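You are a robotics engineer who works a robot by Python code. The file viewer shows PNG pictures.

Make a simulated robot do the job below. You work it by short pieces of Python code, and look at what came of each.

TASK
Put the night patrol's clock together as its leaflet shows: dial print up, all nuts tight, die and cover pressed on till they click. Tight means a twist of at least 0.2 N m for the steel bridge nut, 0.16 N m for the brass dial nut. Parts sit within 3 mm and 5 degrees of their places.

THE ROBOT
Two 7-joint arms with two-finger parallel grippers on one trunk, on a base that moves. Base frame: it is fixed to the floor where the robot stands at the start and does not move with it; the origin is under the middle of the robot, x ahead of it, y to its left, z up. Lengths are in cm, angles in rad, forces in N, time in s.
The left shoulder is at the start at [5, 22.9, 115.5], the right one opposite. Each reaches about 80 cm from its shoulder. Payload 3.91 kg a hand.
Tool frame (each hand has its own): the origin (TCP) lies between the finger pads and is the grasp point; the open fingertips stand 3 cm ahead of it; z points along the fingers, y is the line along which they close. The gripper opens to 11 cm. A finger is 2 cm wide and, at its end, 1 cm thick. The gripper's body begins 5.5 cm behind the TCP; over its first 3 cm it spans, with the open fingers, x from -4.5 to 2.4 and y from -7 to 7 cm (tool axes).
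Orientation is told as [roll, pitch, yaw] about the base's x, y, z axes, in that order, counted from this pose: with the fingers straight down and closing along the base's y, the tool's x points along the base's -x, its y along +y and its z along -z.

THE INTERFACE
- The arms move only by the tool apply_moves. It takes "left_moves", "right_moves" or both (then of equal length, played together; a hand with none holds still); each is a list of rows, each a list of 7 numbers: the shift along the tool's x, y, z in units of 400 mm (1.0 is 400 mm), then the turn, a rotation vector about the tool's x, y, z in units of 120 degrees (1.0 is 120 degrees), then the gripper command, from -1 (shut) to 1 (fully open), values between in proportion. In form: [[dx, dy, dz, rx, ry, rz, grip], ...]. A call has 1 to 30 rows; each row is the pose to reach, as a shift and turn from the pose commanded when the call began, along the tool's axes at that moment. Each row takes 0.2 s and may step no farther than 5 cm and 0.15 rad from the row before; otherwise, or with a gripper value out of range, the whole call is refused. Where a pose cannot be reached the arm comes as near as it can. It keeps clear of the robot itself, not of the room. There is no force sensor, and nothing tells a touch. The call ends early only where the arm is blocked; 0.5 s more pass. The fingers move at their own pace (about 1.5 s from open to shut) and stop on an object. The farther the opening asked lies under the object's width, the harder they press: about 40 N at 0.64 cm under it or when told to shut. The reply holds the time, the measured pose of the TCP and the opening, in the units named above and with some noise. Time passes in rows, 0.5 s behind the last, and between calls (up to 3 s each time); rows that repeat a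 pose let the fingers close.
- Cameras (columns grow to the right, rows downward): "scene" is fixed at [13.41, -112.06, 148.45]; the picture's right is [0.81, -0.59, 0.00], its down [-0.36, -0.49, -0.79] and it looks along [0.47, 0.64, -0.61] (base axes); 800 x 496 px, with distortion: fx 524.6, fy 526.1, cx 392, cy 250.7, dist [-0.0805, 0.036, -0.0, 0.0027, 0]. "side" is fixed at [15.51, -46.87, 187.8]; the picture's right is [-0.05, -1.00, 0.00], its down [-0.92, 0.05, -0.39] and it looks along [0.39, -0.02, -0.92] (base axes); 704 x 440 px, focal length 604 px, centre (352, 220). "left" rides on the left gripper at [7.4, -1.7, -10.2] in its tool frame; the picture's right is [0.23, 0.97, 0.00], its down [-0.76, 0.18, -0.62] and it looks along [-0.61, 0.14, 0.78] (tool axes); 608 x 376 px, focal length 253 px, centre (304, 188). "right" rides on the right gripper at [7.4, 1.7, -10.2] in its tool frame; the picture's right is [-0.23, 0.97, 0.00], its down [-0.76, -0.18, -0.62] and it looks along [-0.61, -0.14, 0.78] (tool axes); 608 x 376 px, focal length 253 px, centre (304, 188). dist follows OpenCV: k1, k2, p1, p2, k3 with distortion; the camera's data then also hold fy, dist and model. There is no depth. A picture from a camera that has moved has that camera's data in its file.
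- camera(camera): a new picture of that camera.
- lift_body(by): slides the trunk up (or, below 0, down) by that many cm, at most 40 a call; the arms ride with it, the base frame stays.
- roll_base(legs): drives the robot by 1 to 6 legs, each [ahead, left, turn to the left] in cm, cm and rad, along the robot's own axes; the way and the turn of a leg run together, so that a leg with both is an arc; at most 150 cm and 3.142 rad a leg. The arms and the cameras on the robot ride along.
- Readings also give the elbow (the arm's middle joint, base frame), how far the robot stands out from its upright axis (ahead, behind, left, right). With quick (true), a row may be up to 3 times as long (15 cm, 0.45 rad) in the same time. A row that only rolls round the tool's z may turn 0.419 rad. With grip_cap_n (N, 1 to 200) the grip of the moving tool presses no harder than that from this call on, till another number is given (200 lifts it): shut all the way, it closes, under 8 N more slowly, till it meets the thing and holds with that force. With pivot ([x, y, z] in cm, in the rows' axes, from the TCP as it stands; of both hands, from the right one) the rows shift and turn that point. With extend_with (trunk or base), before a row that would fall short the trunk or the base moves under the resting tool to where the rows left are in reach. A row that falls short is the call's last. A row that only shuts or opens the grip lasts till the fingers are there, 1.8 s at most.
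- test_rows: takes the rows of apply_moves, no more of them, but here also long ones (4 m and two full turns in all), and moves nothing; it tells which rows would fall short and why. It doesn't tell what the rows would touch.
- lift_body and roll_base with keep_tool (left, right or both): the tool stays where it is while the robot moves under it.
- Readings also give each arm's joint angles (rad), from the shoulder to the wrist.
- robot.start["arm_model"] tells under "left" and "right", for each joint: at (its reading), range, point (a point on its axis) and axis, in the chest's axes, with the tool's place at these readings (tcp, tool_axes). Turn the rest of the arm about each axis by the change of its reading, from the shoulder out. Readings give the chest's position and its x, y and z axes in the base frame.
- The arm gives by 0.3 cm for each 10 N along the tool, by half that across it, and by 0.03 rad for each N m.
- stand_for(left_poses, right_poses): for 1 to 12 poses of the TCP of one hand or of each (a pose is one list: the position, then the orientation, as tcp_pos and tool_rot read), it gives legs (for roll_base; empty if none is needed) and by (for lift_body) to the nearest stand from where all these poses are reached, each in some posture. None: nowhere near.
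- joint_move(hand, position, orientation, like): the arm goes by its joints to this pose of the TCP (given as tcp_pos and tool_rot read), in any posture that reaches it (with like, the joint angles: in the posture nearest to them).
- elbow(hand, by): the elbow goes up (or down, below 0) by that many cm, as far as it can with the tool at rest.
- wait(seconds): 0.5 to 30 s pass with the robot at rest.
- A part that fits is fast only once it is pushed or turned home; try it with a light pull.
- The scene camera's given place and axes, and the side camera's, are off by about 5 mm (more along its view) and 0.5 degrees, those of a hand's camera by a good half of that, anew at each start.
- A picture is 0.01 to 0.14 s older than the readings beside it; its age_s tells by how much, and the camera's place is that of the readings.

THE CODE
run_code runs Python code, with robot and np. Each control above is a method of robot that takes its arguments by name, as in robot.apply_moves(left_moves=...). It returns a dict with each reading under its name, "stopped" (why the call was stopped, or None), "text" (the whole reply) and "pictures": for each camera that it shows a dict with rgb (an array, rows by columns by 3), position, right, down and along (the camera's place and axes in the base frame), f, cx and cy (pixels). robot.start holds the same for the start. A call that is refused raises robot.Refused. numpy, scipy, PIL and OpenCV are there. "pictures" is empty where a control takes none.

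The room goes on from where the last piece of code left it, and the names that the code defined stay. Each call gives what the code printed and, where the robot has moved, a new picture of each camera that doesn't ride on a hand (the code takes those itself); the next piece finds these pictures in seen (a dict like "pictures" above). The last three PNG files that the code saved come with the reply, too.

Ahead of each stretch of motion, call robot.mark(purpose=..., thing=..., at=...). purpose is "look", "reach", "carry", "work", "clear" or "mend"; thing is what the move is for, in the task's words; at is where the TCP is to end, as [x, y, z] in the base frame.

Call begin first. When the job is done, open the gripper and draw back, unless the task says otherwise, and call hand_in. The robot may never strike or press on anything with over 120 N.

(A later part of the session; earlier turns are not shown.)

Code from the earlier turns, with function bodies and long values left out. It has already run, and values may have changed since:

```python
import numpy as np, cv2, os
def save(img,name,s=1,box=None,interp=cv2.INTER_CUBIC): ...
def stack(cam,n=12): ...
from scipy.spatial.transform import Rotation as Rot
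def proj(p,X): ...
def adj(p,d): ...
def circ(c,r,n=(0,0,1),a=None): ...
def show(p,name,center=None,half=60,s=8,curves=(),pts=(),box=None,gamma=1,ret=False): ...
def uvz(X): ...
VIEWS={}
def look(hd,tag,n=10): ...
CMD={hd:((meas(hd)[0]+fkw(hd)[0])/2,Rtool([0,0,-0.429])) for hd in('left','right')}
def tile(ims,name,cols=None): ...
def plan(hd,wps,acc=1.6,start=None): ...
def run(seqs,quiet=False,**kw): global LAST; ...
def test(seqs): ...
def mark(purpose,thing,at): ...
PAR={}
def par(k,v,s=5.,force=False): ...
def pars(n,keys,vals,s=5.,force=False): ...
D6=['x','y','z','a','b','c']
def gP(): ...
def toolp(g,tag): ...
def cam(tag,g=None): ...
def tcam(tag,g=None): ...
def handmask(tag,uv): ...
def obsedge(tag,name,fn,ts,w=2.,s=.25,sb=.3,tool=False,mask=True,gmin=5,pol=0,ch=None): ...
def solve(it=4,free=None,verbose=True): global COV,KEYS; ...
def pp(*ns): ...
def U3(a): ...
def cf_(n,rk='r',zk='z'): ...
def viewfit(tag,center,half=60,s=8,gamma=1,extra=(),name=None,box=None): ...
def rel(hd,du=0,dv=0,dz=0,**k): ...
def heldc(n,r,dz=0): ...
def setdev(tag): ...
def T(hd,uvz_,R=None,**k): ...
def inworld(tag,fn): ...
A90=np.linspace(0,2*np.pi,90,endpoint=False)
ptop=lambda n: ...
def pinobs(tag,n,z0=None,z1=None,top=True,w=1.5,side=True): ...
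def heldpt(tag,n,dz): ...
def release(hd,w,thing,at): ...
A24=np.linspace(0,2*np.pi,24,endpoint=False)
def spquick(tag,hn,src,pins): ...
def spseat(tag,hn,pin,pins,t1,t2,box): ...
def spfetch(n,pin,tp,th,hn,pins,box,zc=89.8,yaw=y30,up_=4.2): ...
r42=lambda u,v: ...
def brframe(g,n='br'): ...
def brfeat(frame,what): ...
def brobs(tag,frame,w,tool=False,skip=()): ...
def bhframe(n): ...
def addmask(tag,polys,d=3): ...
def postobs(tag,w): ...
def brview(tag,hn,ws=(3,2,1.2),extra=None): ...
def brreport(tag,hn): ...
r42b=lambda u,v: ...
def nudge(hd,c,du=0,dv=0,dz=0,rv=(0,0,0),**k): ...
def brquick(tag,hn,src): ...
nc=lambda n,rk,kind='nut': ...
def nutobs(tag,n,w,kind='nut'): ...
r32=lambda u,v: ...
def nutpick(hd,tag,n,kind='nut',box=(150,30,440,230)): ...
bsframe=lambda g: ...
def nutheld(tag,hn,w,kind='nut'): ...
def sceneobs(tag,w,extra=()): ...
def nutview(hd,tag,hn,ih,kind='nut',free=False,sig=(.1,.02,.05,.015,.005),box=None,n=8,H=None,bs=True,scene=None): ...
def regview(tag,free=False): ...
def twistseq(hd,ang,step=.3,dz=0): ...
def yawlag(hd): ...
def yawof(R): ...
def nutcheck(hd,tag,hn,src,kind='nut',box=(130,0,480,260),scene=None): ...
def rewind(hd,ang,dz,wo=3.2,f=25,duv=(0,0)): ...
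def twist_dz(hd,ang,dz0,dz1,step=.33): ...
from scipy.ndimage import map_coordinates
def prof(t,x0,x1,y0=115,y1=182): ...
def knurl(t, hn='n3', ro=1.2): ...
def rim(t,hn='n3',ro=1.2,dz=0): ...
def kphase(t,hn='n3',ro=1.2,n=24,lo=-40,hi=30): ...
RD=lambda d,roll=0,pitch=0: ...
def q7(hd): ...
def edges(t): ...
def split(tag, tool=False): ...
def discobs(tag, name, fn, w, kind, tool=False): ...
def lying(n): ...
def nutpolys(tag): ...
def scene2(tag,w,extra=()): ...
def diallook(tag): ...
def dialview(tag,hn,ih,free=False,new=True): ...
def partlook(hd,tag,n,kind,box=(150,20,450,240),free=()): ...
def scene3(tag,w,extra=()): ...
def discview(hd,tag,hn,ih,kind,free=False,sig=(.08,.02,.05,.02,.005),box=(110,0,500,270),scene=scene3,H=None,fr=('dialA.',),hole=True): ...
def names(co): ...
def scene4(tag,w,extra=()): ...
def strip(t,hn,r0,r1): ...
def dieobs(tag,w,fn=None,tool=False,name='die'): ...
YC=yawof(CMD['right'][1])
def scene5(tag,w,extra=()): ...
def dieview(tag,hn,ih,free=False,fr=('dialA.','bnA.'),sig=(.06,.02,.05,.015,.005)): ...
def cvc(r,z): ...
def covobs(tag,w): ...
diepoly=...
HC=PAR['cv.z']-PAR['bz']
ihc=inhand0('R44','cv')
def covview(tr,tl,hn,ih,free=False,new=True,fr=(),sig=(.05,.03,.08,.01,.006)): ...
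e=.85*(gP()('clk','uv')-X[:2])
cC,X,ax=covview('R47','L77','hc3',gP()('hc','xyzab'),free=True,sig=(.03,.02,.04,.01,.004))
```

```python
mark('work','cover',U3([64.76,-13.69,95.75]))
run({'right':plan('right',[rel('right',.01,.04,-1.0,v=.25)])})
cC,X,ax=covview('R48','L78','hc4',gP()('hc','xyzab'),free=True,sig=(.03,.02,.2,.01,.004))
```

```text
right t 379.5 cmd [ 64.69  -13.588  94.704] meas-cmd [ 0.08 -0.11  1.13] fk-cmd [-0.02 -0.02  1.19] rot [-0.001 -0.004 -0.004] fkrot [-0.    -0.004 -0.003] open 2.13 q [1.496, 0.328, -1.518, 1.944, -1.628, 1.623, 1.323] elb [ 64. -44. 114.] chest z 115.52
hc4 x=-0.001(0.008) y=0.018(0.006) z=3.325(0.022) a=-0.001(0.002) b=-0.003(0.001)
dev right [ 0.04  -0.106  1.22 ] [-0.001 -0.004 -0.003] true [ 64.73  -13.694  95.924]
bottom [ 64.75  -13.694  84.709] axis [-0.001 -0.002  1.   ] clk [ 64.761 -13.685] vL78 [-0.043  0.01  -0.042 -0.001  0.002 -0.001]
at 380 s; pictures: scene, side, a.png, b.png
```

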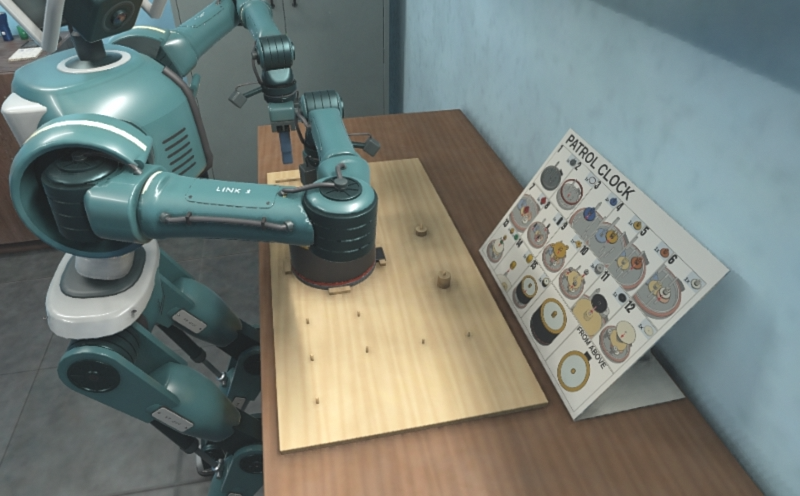

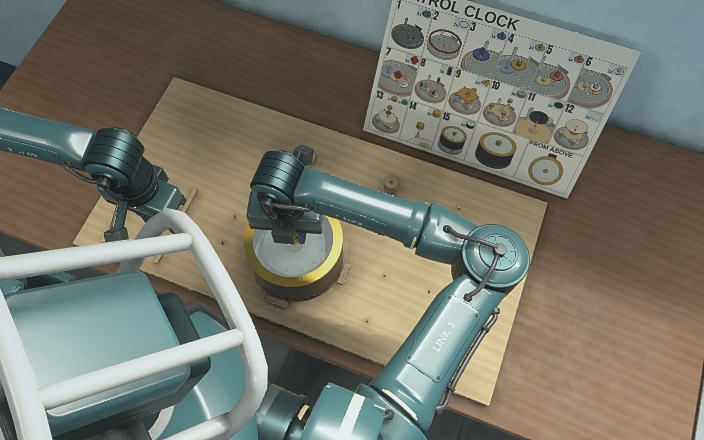

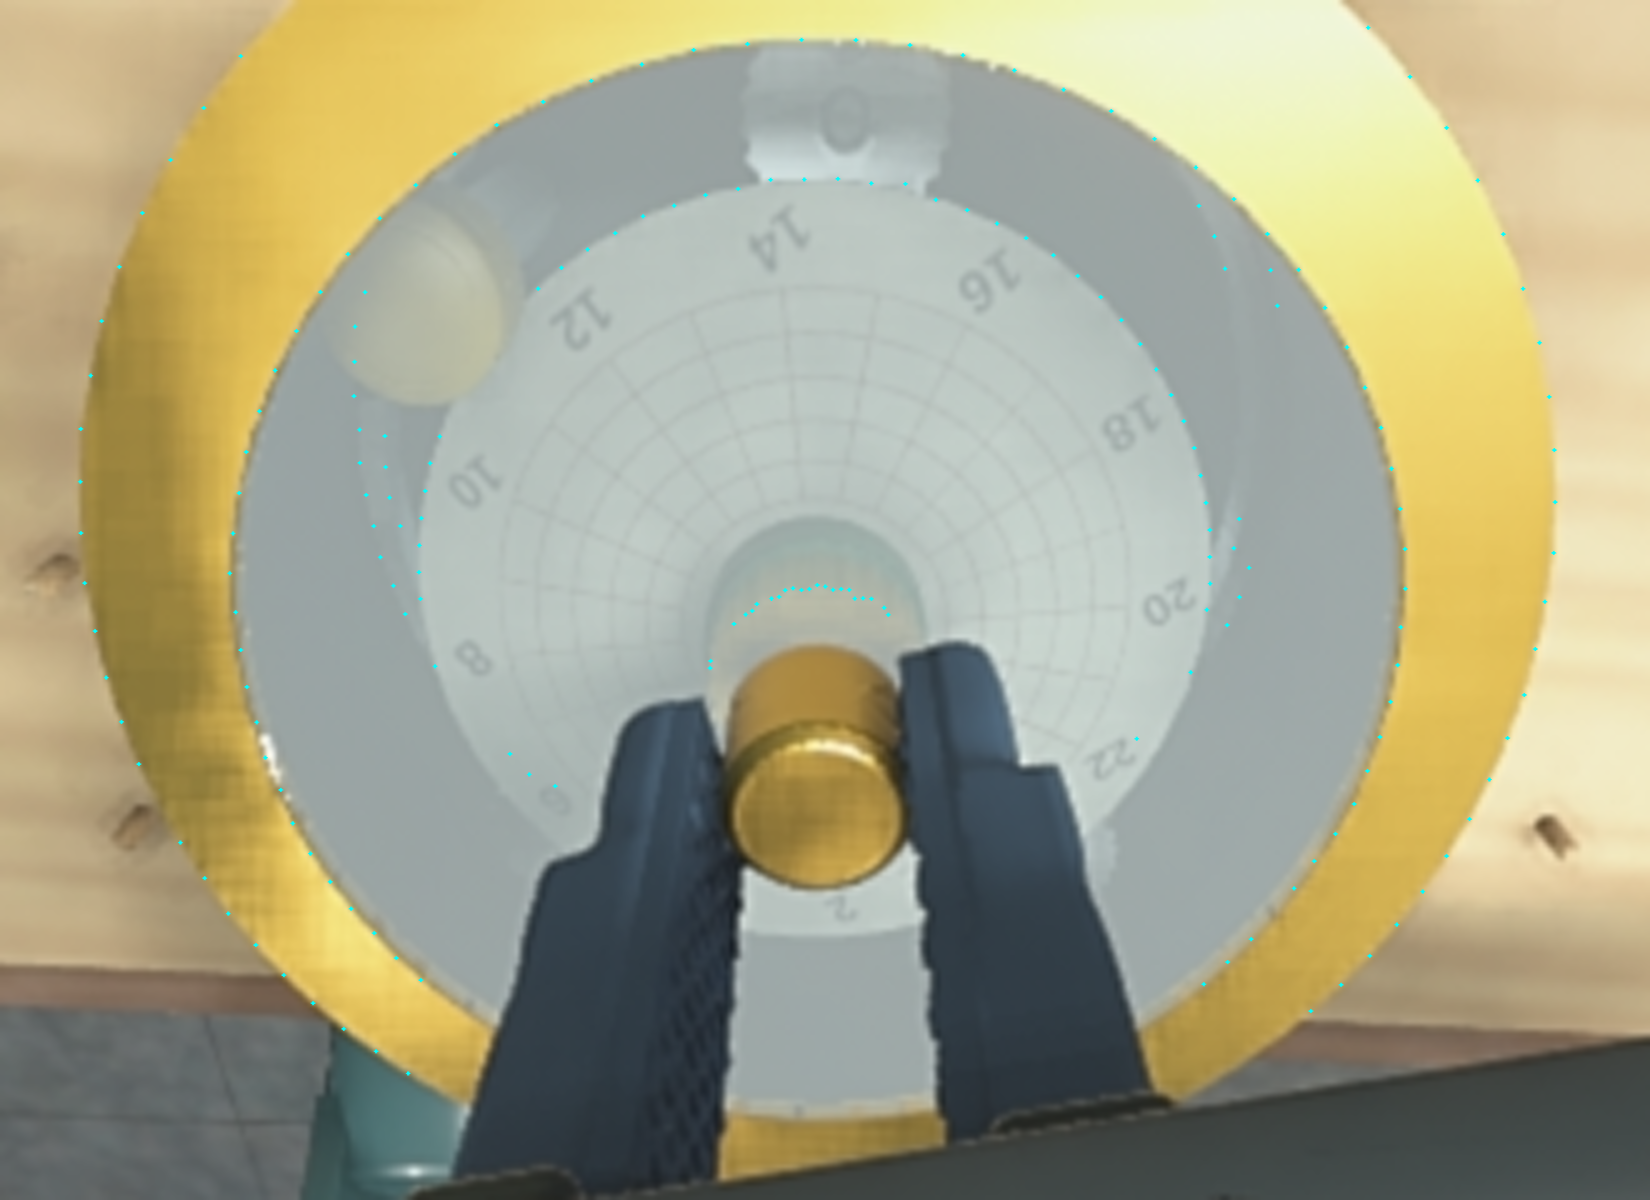

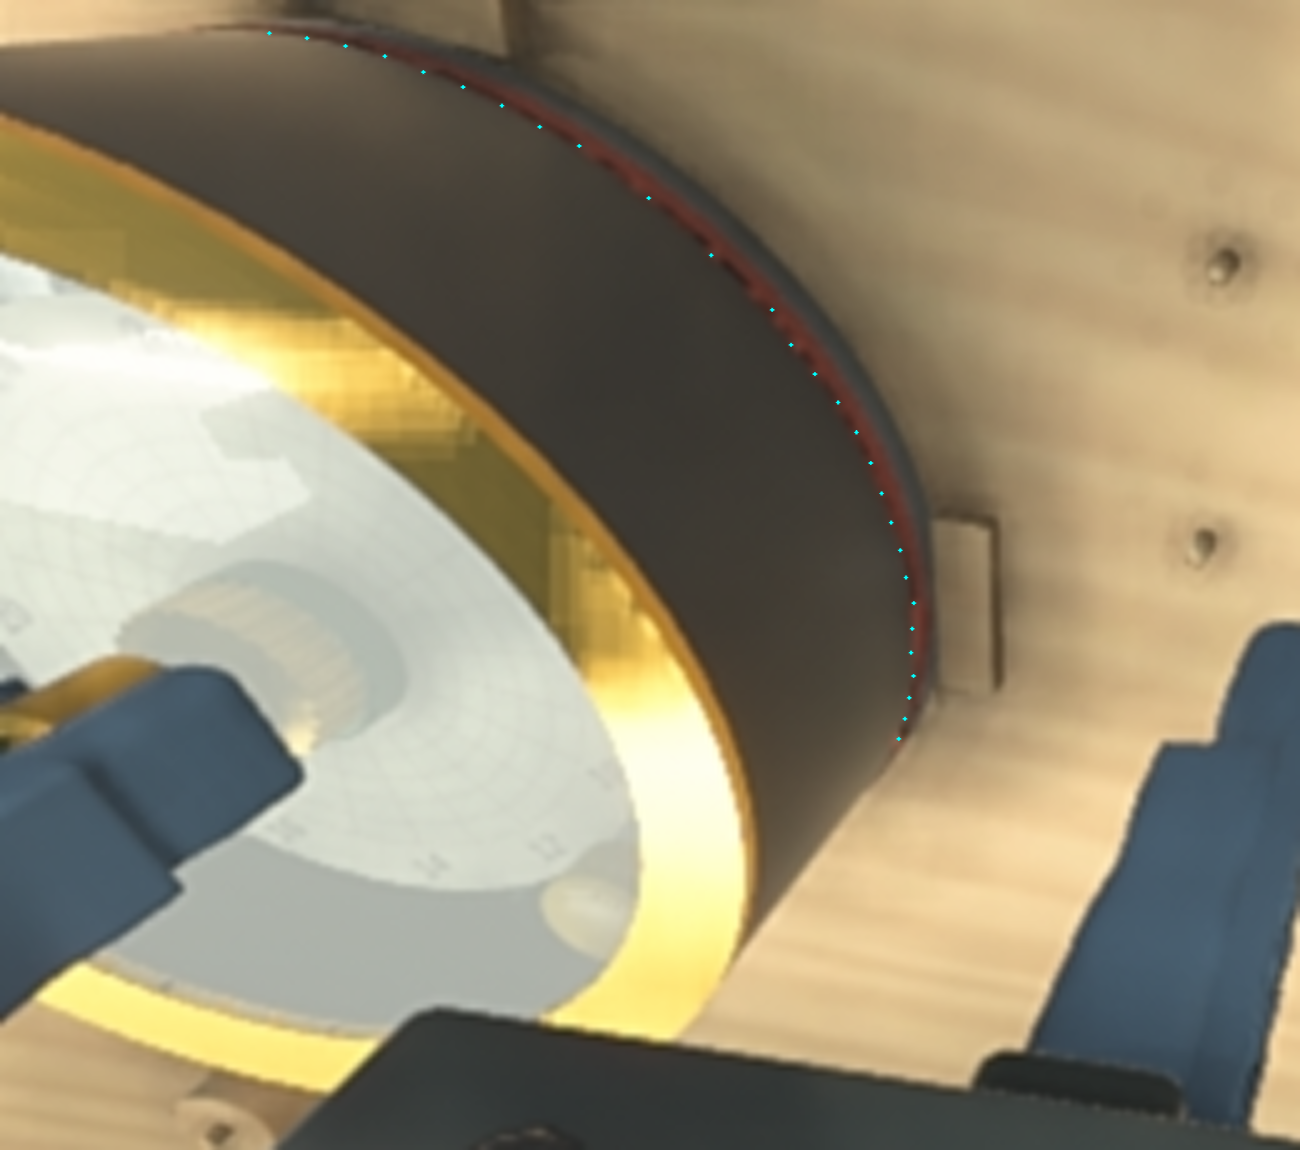

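```python
from scipy.optimize import least_squares
def hp(t): f=VIEWS[t]['f32'].mean(2); return cv2.GaussianBlur(f,(0,0),.6)-cv2.GaussianBlur(f,(0,0),2.5)
def dialreg(ta,tb):
    # shift (u,v,z) and yaw of camera b relative to its model pose, from the dial's print, against view a
    g=gP(); ca,cb_=cam(ta),cam(tb); A,B=hp(ta),hp(tb); rr,aa=np.meshgrid(np.arange(2.0,5.3,.04),np.radians(np.arange(-75,75,.5)+YC-180+13)); rr,aa=rr.ravel(),aa.ravel()
    C=g('dialA','uvz'); X=U3(np.c_[C[0]+rr*np.cos(aa),C[1]+rr*np.sin(aa),np.full_like(rr,C[2])]); ua=proj(ca,X); ok=handmask(ta,ua)&(np.hypot(*(uvz(X)[:,:2]-g('post','uv')).T)>2); X=X[ok]; va=map_coordinates(A,ua[ok].T[::-1],order=3)
    def f(x):
        Y=U3(C)+Rot.from_rotvec([0,0,x[3]]).apply(X-U3(C))-U3(x[:3]); return map_coordinates(B,proj(cb_,Y).T[::-1],order=3)-va*x[4]
    r=least_squares(f,[0,0,0,0,1],diff_step=None,x_scale=[.1,.1,.1,.01,1],loss='soft_l1',f_scale=1.)
    d=uvz(toolp(g,tb)[0]-toolp(g,ta)[0])+r.x[:3]; print(ta,tb,'tool moved',d,'corr',r.x,'rms',np.std(r.fun).round(2),np.std(va).round(2)); return d
dialreg('R47','R48'); dialreg('R46','R47')
def lshift(ta,tb):
    a=VIEWS[ta]['f32'].mean(2).astype(np.float32); b=VIEWS[tb]['f32'].mean(2).astype(np.float32); box=(slice(95,145),slice(184,206))
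    Wm=np.array([[1,0,184],[0,1,95]],np.float32); cc,Wm=cv2.findTransformECC(a[box].copy(),b,Wm,cv2.MOTION_TRANSLATION,(3,100,1e-6),None,1); return Wm[:,2]-[184,95]
ims=[]
for t in('L74','L77','L78'):
    sh=lshift('L74',t); c=cam('L74'); zs=np.arange(83.0,86,.02); ang=np.radians(np.arange(100,128,.5))
    Pp=np.array([[map_coordinates(VIEWS[t]['f32'][:,:,ch],(proj(c,U3(np.c_[64.762+8.33*np.cos(ang),-13.688+8.33*np.sin(ang),np.full_like(ang,z)]))+sh).T[::-1],order=3) for ch in range(3)] for z in zs])
    pr=Pp.mean(2); red=pr[:,0]-pr[:,1]; print(t,sh,' '.join(f'{z:.1f}:{int(r)}/{int(l)}' for z,r,l in zip(zs[40:110:5],red[40:110:5],pr[40:110:5].mean(1))))
    ims.append(cv2.resize(np.clip(Pp[::-1].transpose(0,2,1)*2,0,255).astype(np.uint8),None,fx=8,fy=5))
tile(ims,'a.png')
```

```text
R47 R48 tool moved [ 0.022  0.032 -0.094] corr [ 0.002  0.006  0.011 -0.     0.959] rms 0.47 1.96
R46 R47 tool moved [-0.169 -0.053 -0.756] corr [ 0.017 -0.001  0.02  -0.     0.938] rms 0.66 1.93
L74 [0. 0.] 83.8:9/67 83.9:15/69 84.0:23/69 84.1:33/68 84.2:43/65 84.3:52/66 84.4:62/74 84.5:72/91 84.6:80/111 84.7:87/124 84.8:91/128 84.9:94/127 85.0:95/125 85.1:94/124
L77 [-0.201 -0.978] 83.8:6/65 83.9:12/67 84.0:19/67 84.1:27/67 84.2:34/66 84.3:40/65 84.4:43/65 84.5:44/63 84.6:42/60 84.7:40/56 84.8:35/55 84.9:30/55 85.0:24/55 85.1:17/55
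L78 [-0.177 -0.598] 83.8:7/66 83.9:13/67 84.0:20/68 84.1:28/67 84.2:35/66 84.3:40/65 84.4:42/64 84.5:41/62 84.6:38/58 84.7:33/55 84.8:26/54 84.9:19/54 85.0:13/54 85.1:8/54
at 380 s; pictures: a.png
```

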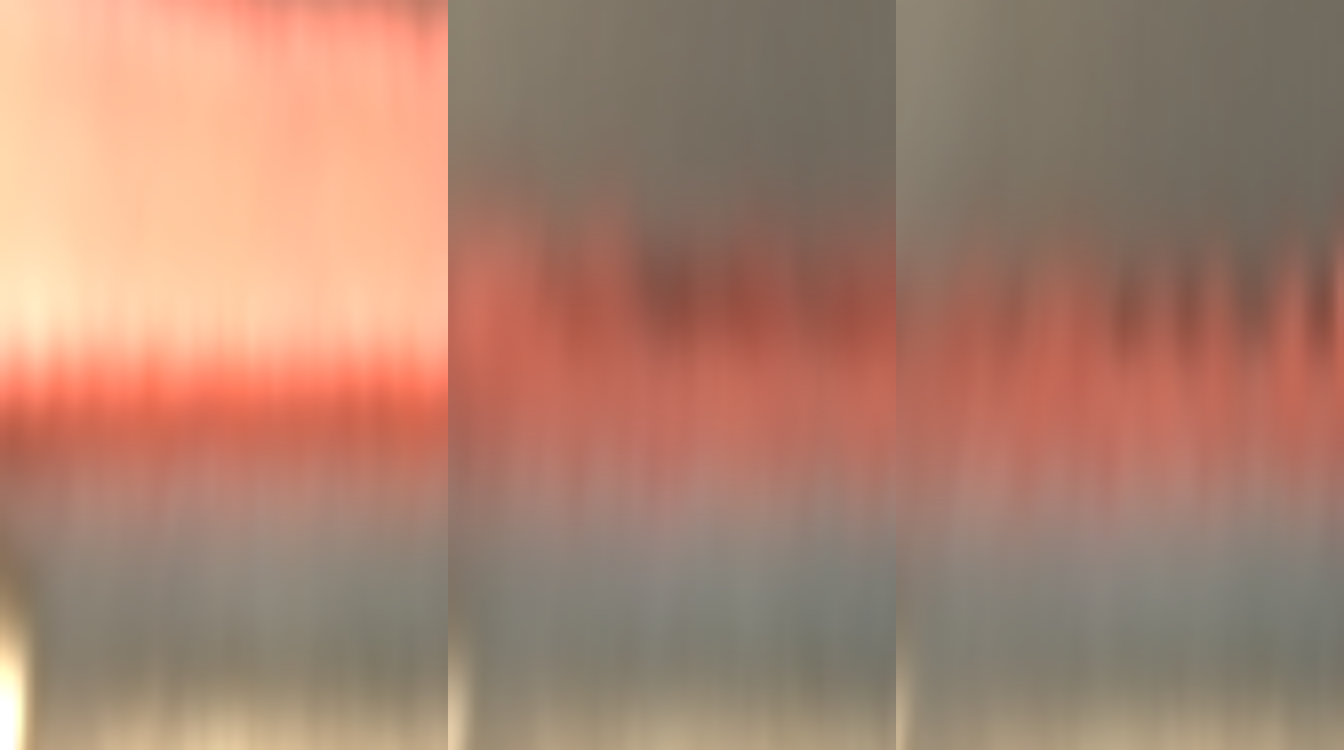

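```python
run({'right':plan('right',[rel('right',0,0,-.65,v=.2)])})
cC,X,ax=covview('R49','L79','hc5',gP()('hc','xyzab'),free=True,sig=(.03,.02,.2,.01,.004))
dialreg('R48','R49')
def gapview(tags):
    ims=[]
    for t in tags:
        sh=lshift('L74',t); c=cam('L74'); zs=np.arange(83.0,86,.02); ang=np.radians(np.arange(100,128,.5))
        Pp=np.array([[map_coordinates(VIEWS[t]['f32'][:,:,ch],(proj(c,U3(np.c_[64.762+8.33*np.cos(ang),-13.688+8.33*np.sin(ang),np.full_like(ang,z)]))+sh).T[::-1],order=3) for ch in range(3)] for z in zs])
        pr=Pp.mean(2); red=pr[:,0]-pr[:,1]; print(t,sh,'red area',red[35:125].sum()*.02,' '.join(f'{z:.1f}:{int(r)}/{int(l)}' for z,r,l in zip(zs[40:110:5],red[40:110:5],pr[40:110:5].mean(1))))
        ims.append(cv2.resize(np.clip(Pp[::-1].transpose(0,2,1)*2,0,255).astype(np.uint8),None,fx=6,fy=4))
    tile(ims,'c.png')
gapview(('L74','L77','L78','L79'))
```

```text
right t 380.5 cmd [ 64.69  -13.588  94.054] meas-cmd [ 0.07 -0.12  1.77] fk-cmd [0.09 0.04 1.85] rot [-0.003 -0.013 -0.004] fkrot [-0.003 -0.011 -0.007] open 2.13 q [1.496, 0.328, -1.518, 1.946, -1.635, 1.623, 1.328] elb [ 64. -44. 114.] chest z 115.5
hc5 x=-0.005(0.008) y=0.013(0.006) z=3.322(0.022) a=-0.011(0.002) b=-0.002(0.001)
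dev right [ 0.024 -0.105  1.886] [-0.003 -0.012 -0.005] true [ 64.715 -13.693  95.939]
bottom [ 64.751 -13.698  84.727] axis [ 0.    -0.001  1.   ] clk [ 64.761 -13.685] vL79 [-0.083  0.009 -0.012 -0.002  0.001 -0.001]
R48 R49 tool moved [-0.024 -0.003 -0.006] corr [-0.008 -0.004 -0.022 -0.     0.974] rms 0.45 1.95
L74 [0. 0.] red area 117.39754 83.8:9/67 83.9:15/69 84.0:23/69 84.1:33/68 84.2:43/65 84.3:52/66 84.4:62/74 84.5:72/91 84.6:80/111 84.7:87/124 84.8:91/128 84.9:94/127 85.0:95/125 85.1:94/124
L77 [-0.201 -0.978] red area 45.16058 83.8:6/65 83.9:12/67 84.0:19/67 84.1:27/67 84.2:34/66 84.3:40/65 84.4:43/65 84.5:44/63 84.6:42/60 84.7:40/56 84.8:35/55 84.9:30/55 85.0:24/55 85.1:17/55
L78 [-0.177 -0.598] red area 38.992092 83.8:7/66 83.9:13/67 84.0:20/68 84.1:28/67 84.2:35/66 84.3:40/65 84.4:42/64 84.5:41/62 84.6:38/58 84.7:33/55 84.8:26/54 84.9:19/54 85.0:13/54 85.1:8/54
L79 [ 0.016 -0.233] red area 38.27918 83.8:8/64 83.9:14/66 84.0:21/66 84.1:29/66 84.2:35/64 84.3:40/64 84.4:41/63 84.5:40/61 84.6:36/57 84.7:31/54 84.8:24/53 84.9:18/53 85.0:12/53 85.1:8/53
at 381 s; pictures: scene, side, a.png, b.png, c.png
```

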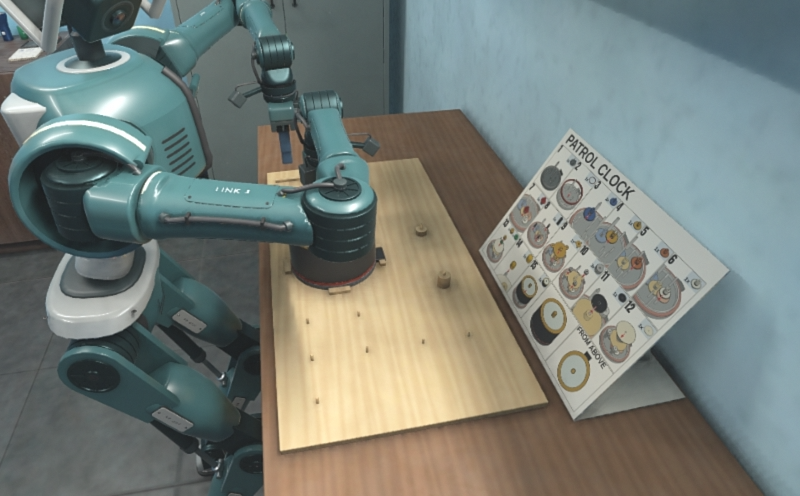

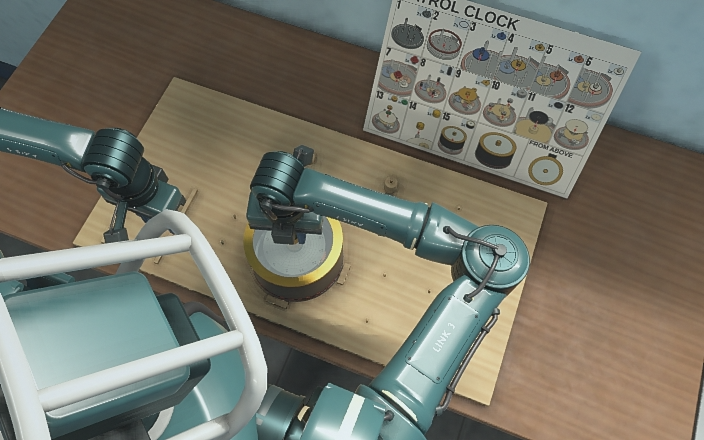

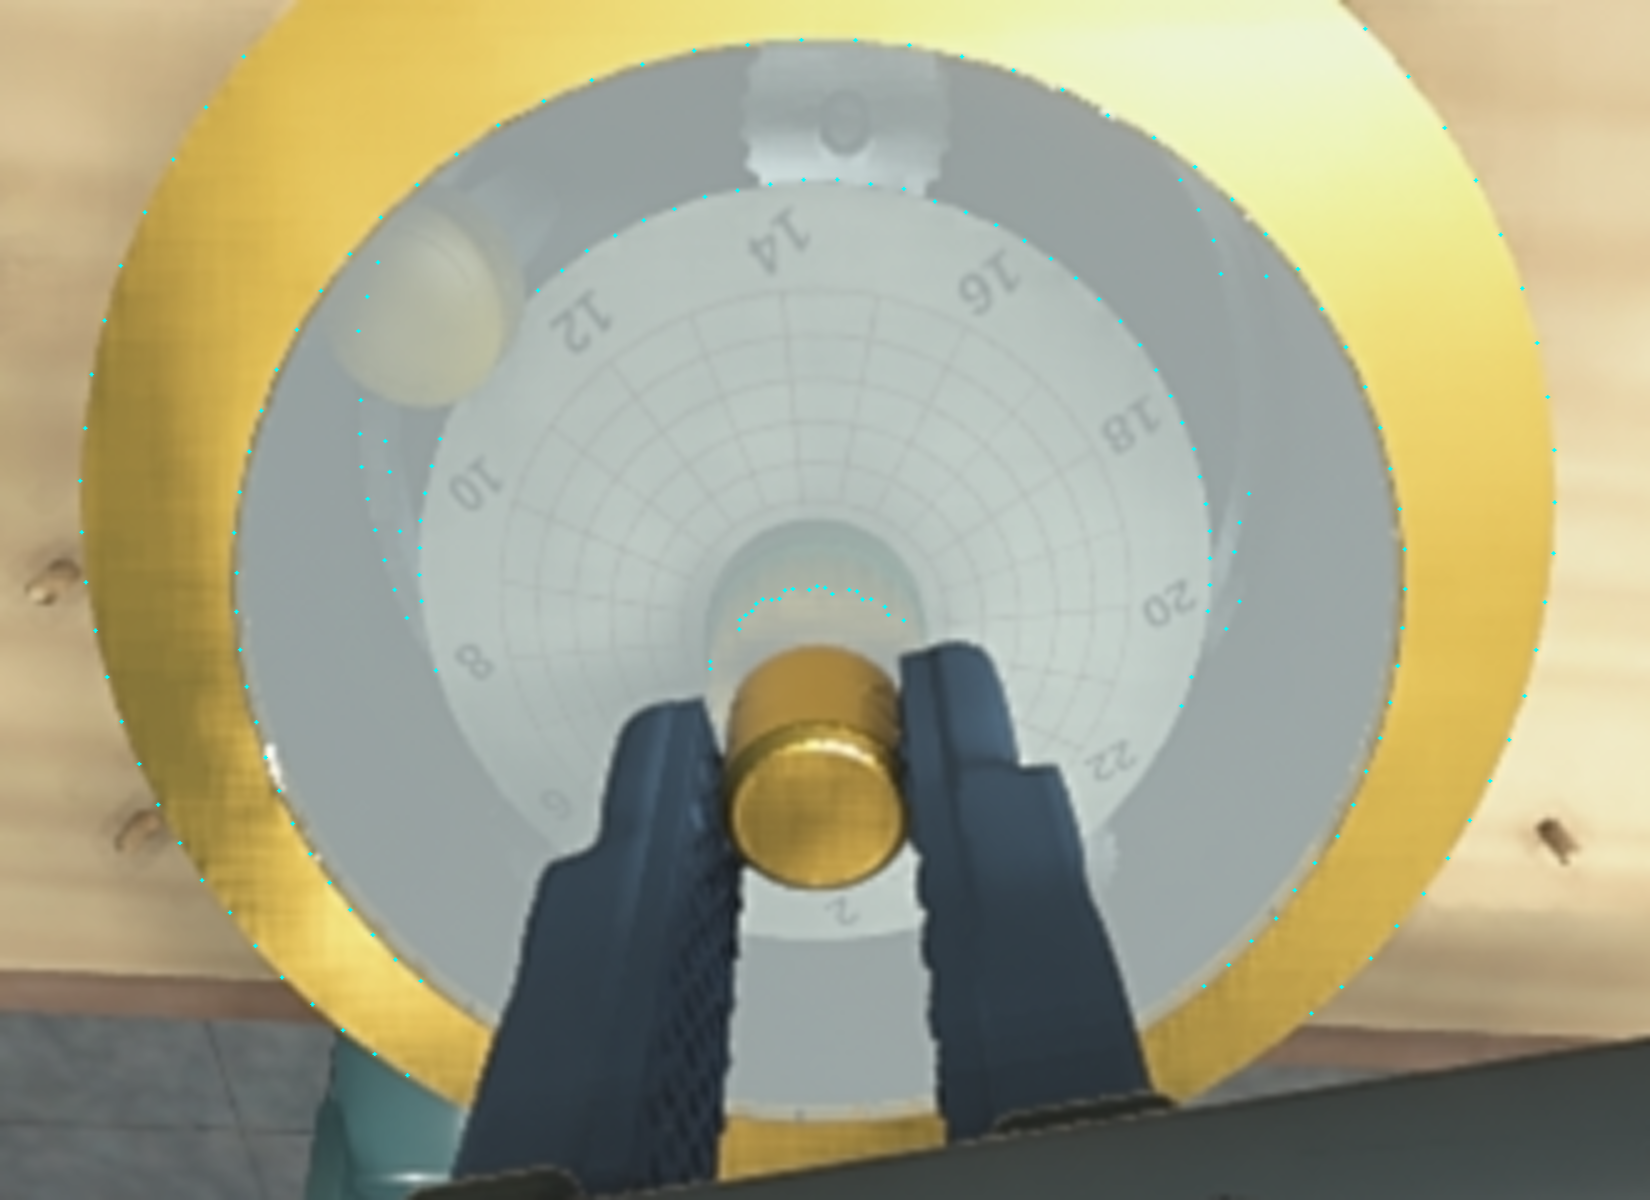

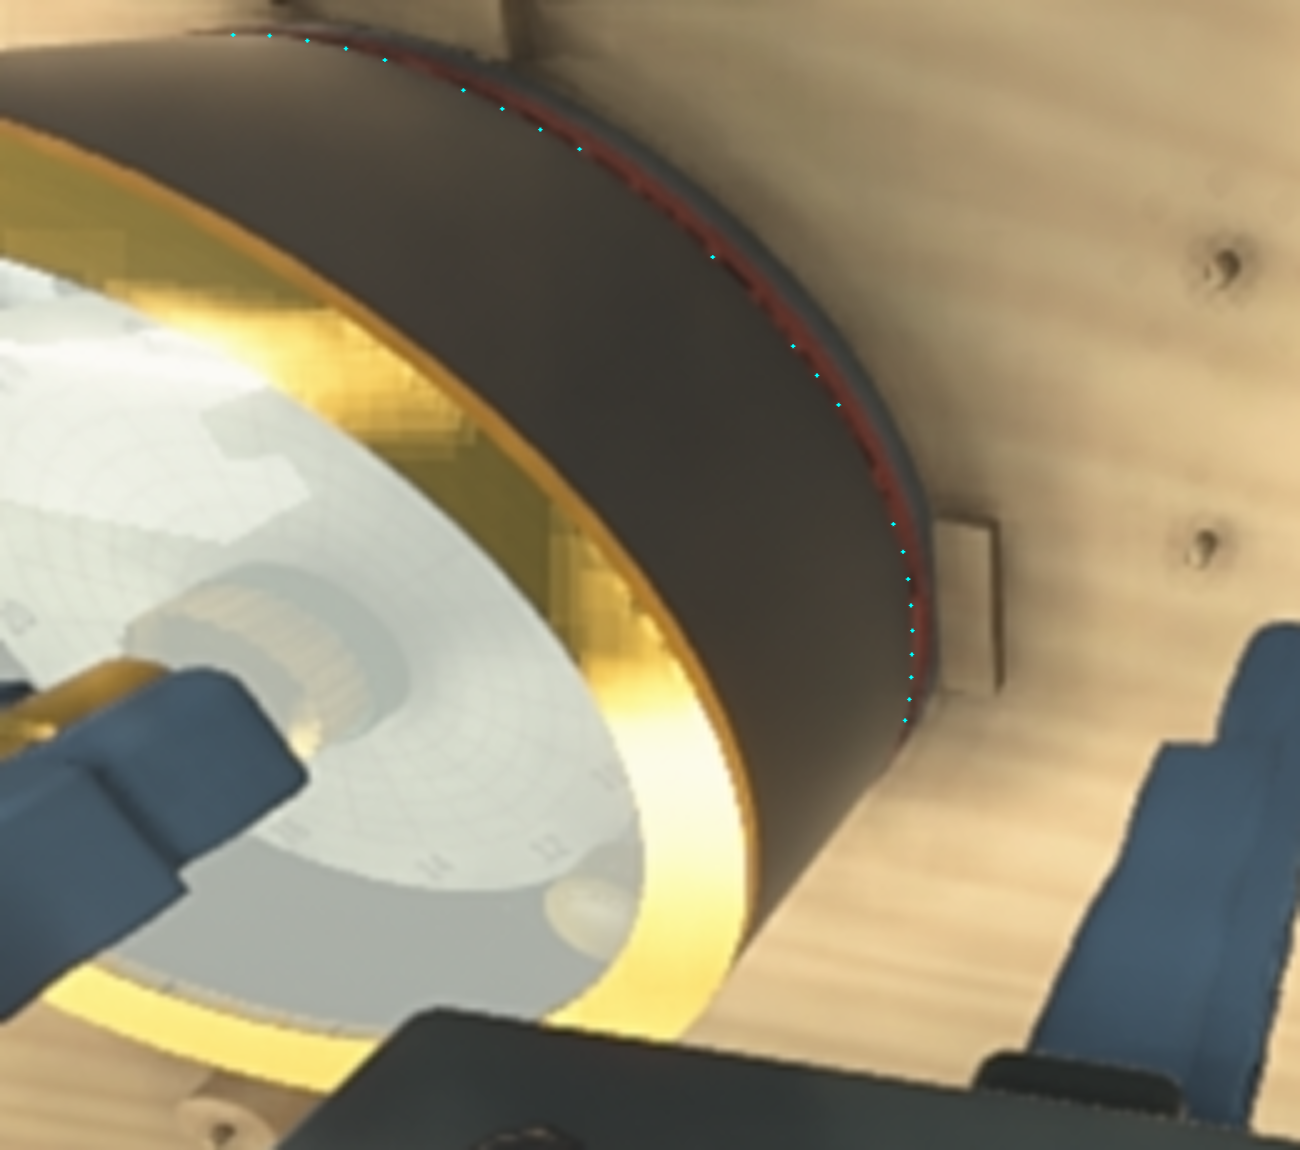

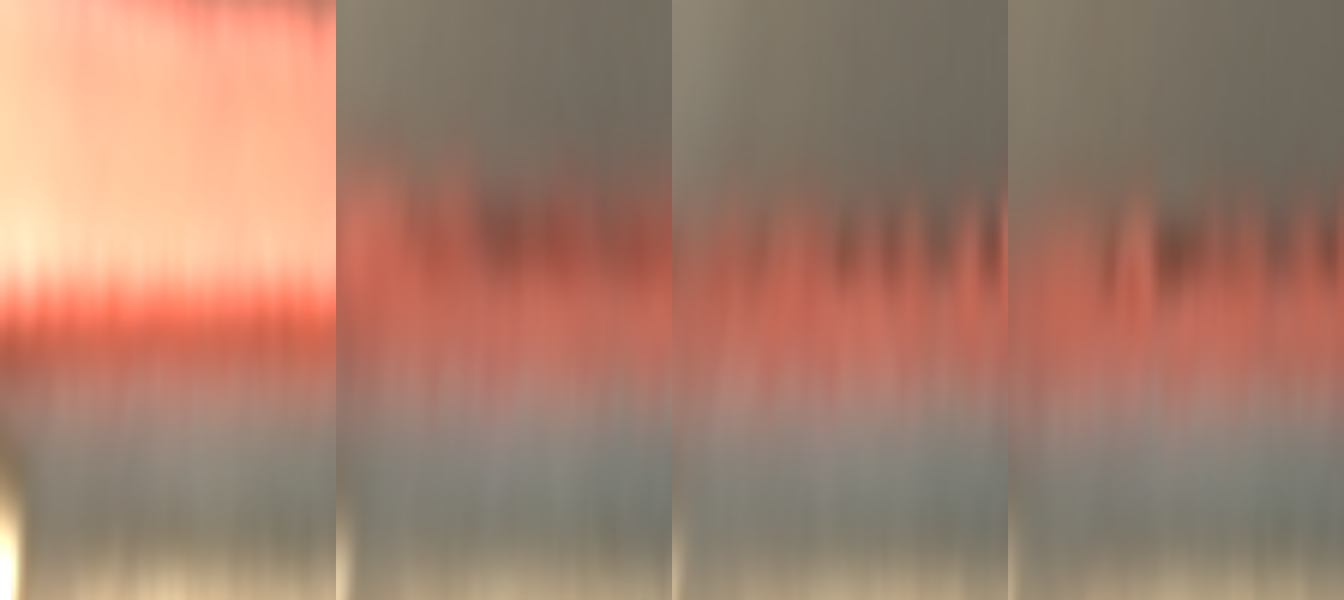

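```python
run({'right':plan('right',[rel('right',0,0,2.22,v=.45)])})
cC,X,ax=covview('R50','L80','hc6',gP()('hc','xyzab'),free=True,sig=(.03,.02,.2,.01,.004))
dialreg('R49','R50'); gapview(('L77','L79','L80'))
```

```text
right t 381.7 cmd [ 64.69  -13.588  96.274] meas-cmd [ 0.08 -0.11 -0.45] fk-cmd [-0.09 -0.01 -0.4 ] rot [-0.003 -0.006 -0.008] fkrot [-0.002 -0.004 -0.006] open 2.13 q [1.499, 0.328, -1.518, 1.953, -1.628, 1.625, 1.335] elb [ 64. -44. 114.] chest z 115.47
hc6 x=-0.007(0.008) y=0.008(0.005) z=3.301(0.022) a=-0.005(0.002) b=-0.002(0.001)
dev right [ 0.046 -0.101 -0.343] [-0.003 -0.005 -0.007] true [ 64.736 -13.689  95.931]
bottom [ 64.748 -13.702  84.74 ] axis [0. 0. 1.] clk [ 64.761 -13.685] vL80 [ 0.106  0.014  0.023 -0.001  0.004 -0.001]
R49 R50 tool moved [ 0.026  0.009 -0.002] corr [0.004 0.005 0.006 0.    1.029] rms 0.33 1.93
L77 [-0.201 -0.978] red area 45.16058 83.8:6/65 83.9:12/67 84.0:19/67 84.1:27/67 84.2:34/66 84.3:40/65 84.4:43/65 84.5:44/63 84.6:42/60 84.7:40/56 84.8:35/55 84.9:30/55 85.0:24/55 85.1:17/55
L79 [ 0.016 -0.233] red area 38.27918 83.8:8/64 83.9:14/66 84.0:21/66 84.1:29/66 84.2:35/64 84.3:40/64 84.4:41/63 84.5:40/61 84.6:36/57 84.7:31/54 84.8:24/53 84.9:18/53 85.0:12/53 85.1:8/53
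L80 [-0.282 -1.742] red area 36.82087 83.8:5/64 83.9:10/65 84.0:17/66 84.1:25/66 84.2:32/65 84.3:37/64 84.4:40/64 84.5:40/61 84.6:37/57 84.7:32/53 84.8:26/52 84.9:19/52 85.0:13/53 85.1:9/53
at 382 s; pictures: scene, side, a.png, b.png, c.png
```

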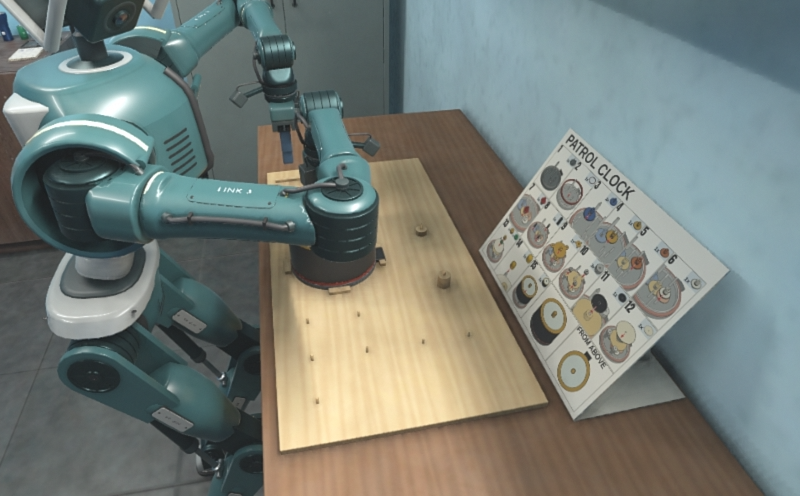

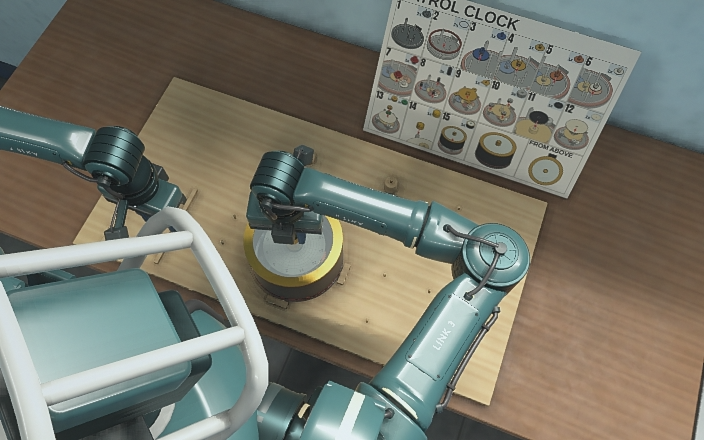

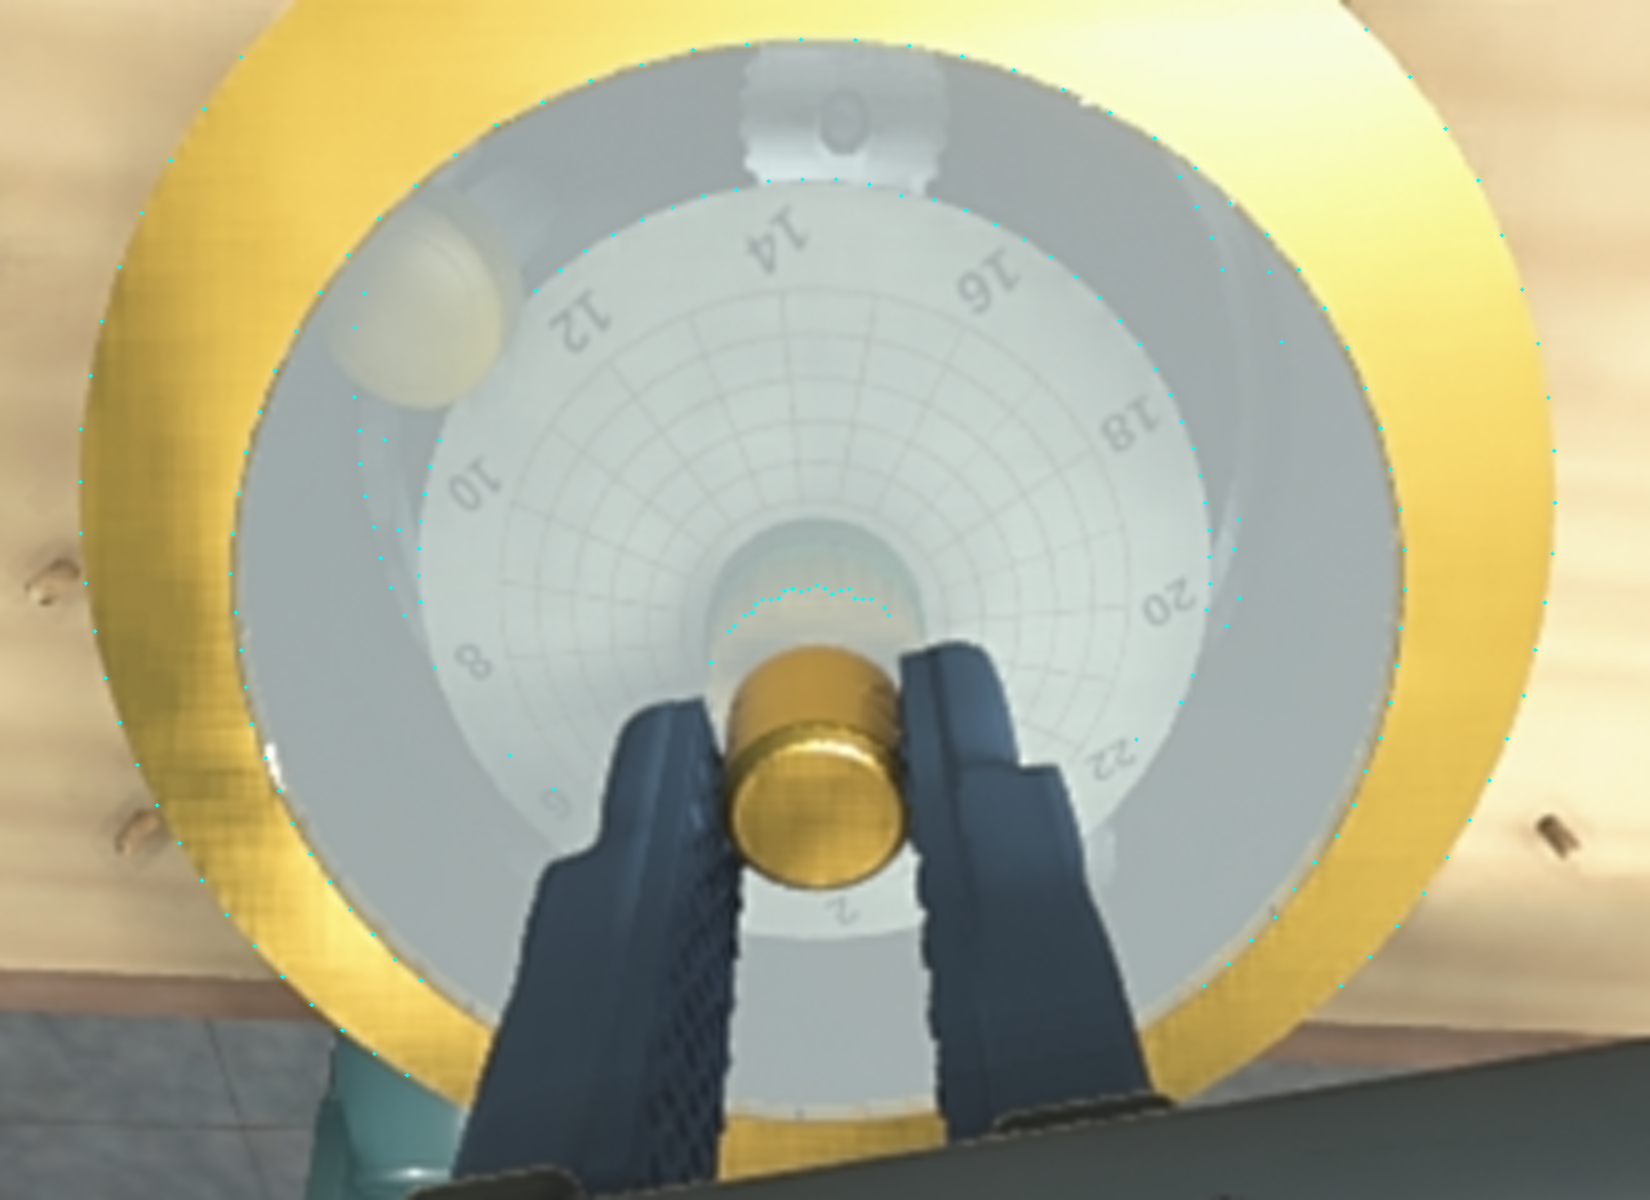

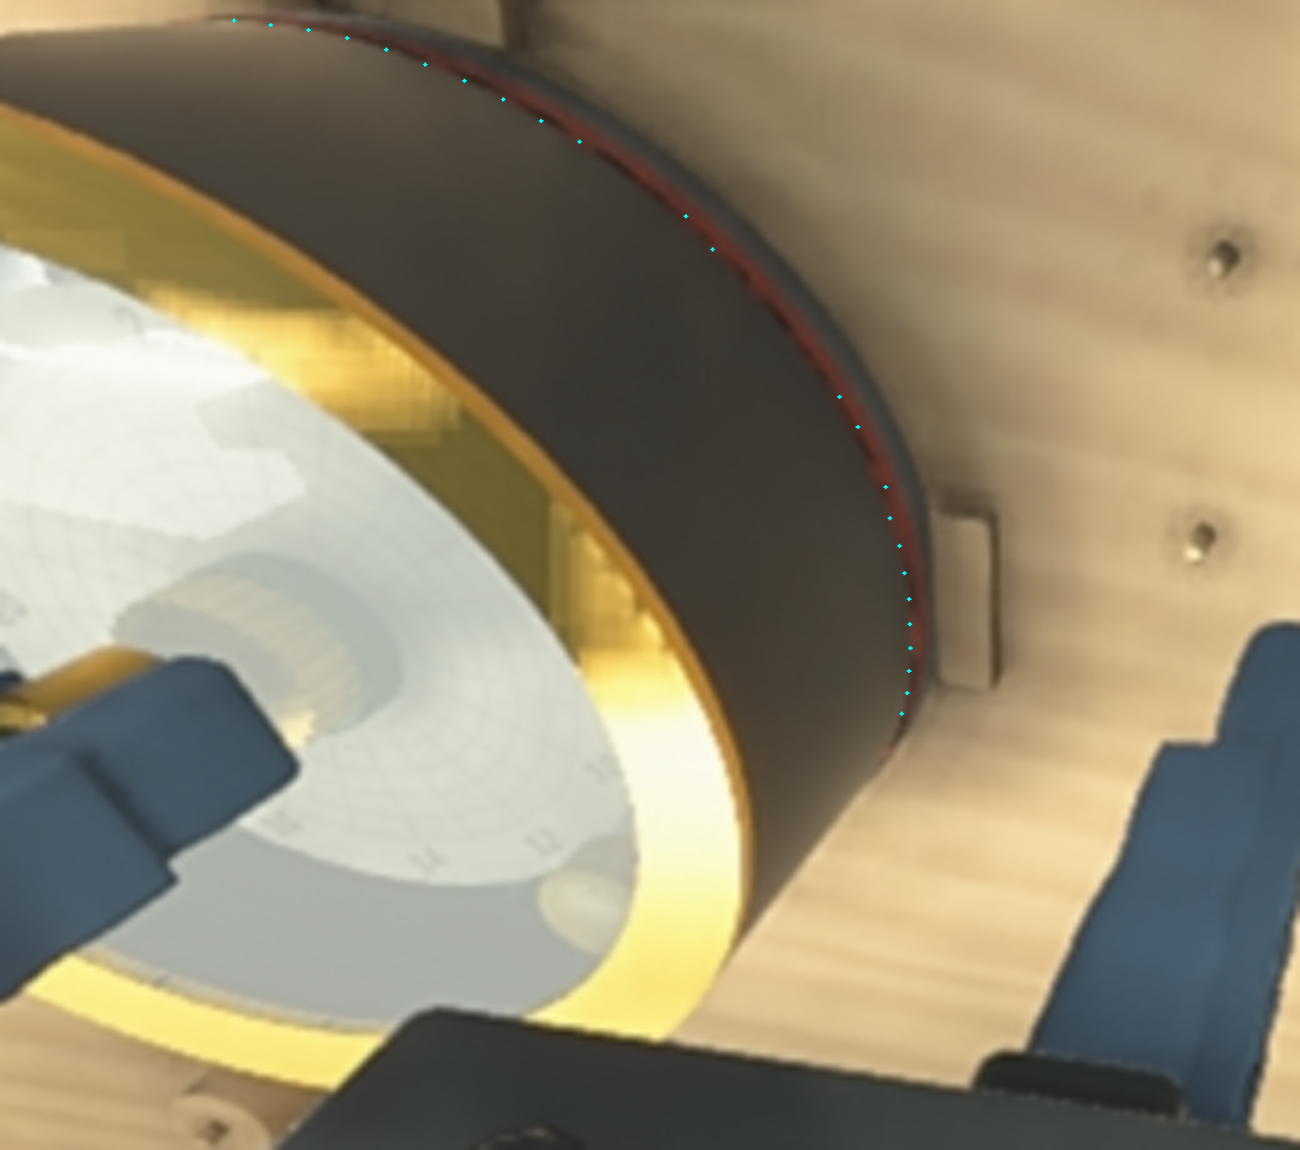

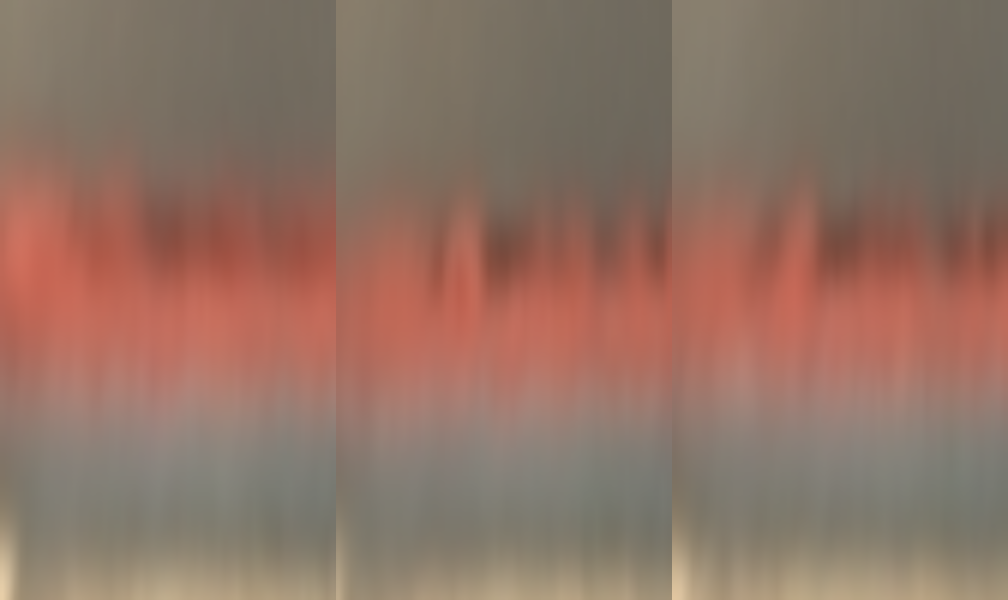

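```python
sr=plan('right',[rel('right',0,0,5,r=2.5,w=6),T('right',(60,-36,104),RD(YC),w=8)],start=(CMD['right'][0],CMD['right'][1],5))
t=test({'right':sr})
if 'fall short' not in t:
    release('right',5,'cover',U3([60,-36,104]))
    run({'right':sr})
    sd=stack('side',16); sc=stack('scene',16); look('left','L81')
    tile([show(adj(sd,gP()('S',D6)),None,center=U3([64.78,-13.7,88]),half=70,s=6,ret=True)[0],show(adj(sc,gP()('C',D6)),None,center=U3([64.78,-13.7,88]),half=70,s=6,ret=True)[0]],'a.png')
    save(VIEWS['L81'],'b.png',5,(0,0,280,260))
```

```text
9 rows: every row is in reach
right t 385.0 cmd [ 59.954 -35.899 104.343] meas-cmd [-0.1  -0.14  0.02] fk-cmd [-0.06 -0.18  0.  ] rot [ 0.002 -0.003  0.002] fkrot [ 0.001 -0.005  0.005] open 8.01 q [1.585, 1.147, -1.262, 2.36, -1.332, 1.789, 0.935] elb [ 48. -63. 117.] chest z 115.52
at 385 s; pictures: scene, side, a.png, b.png
```

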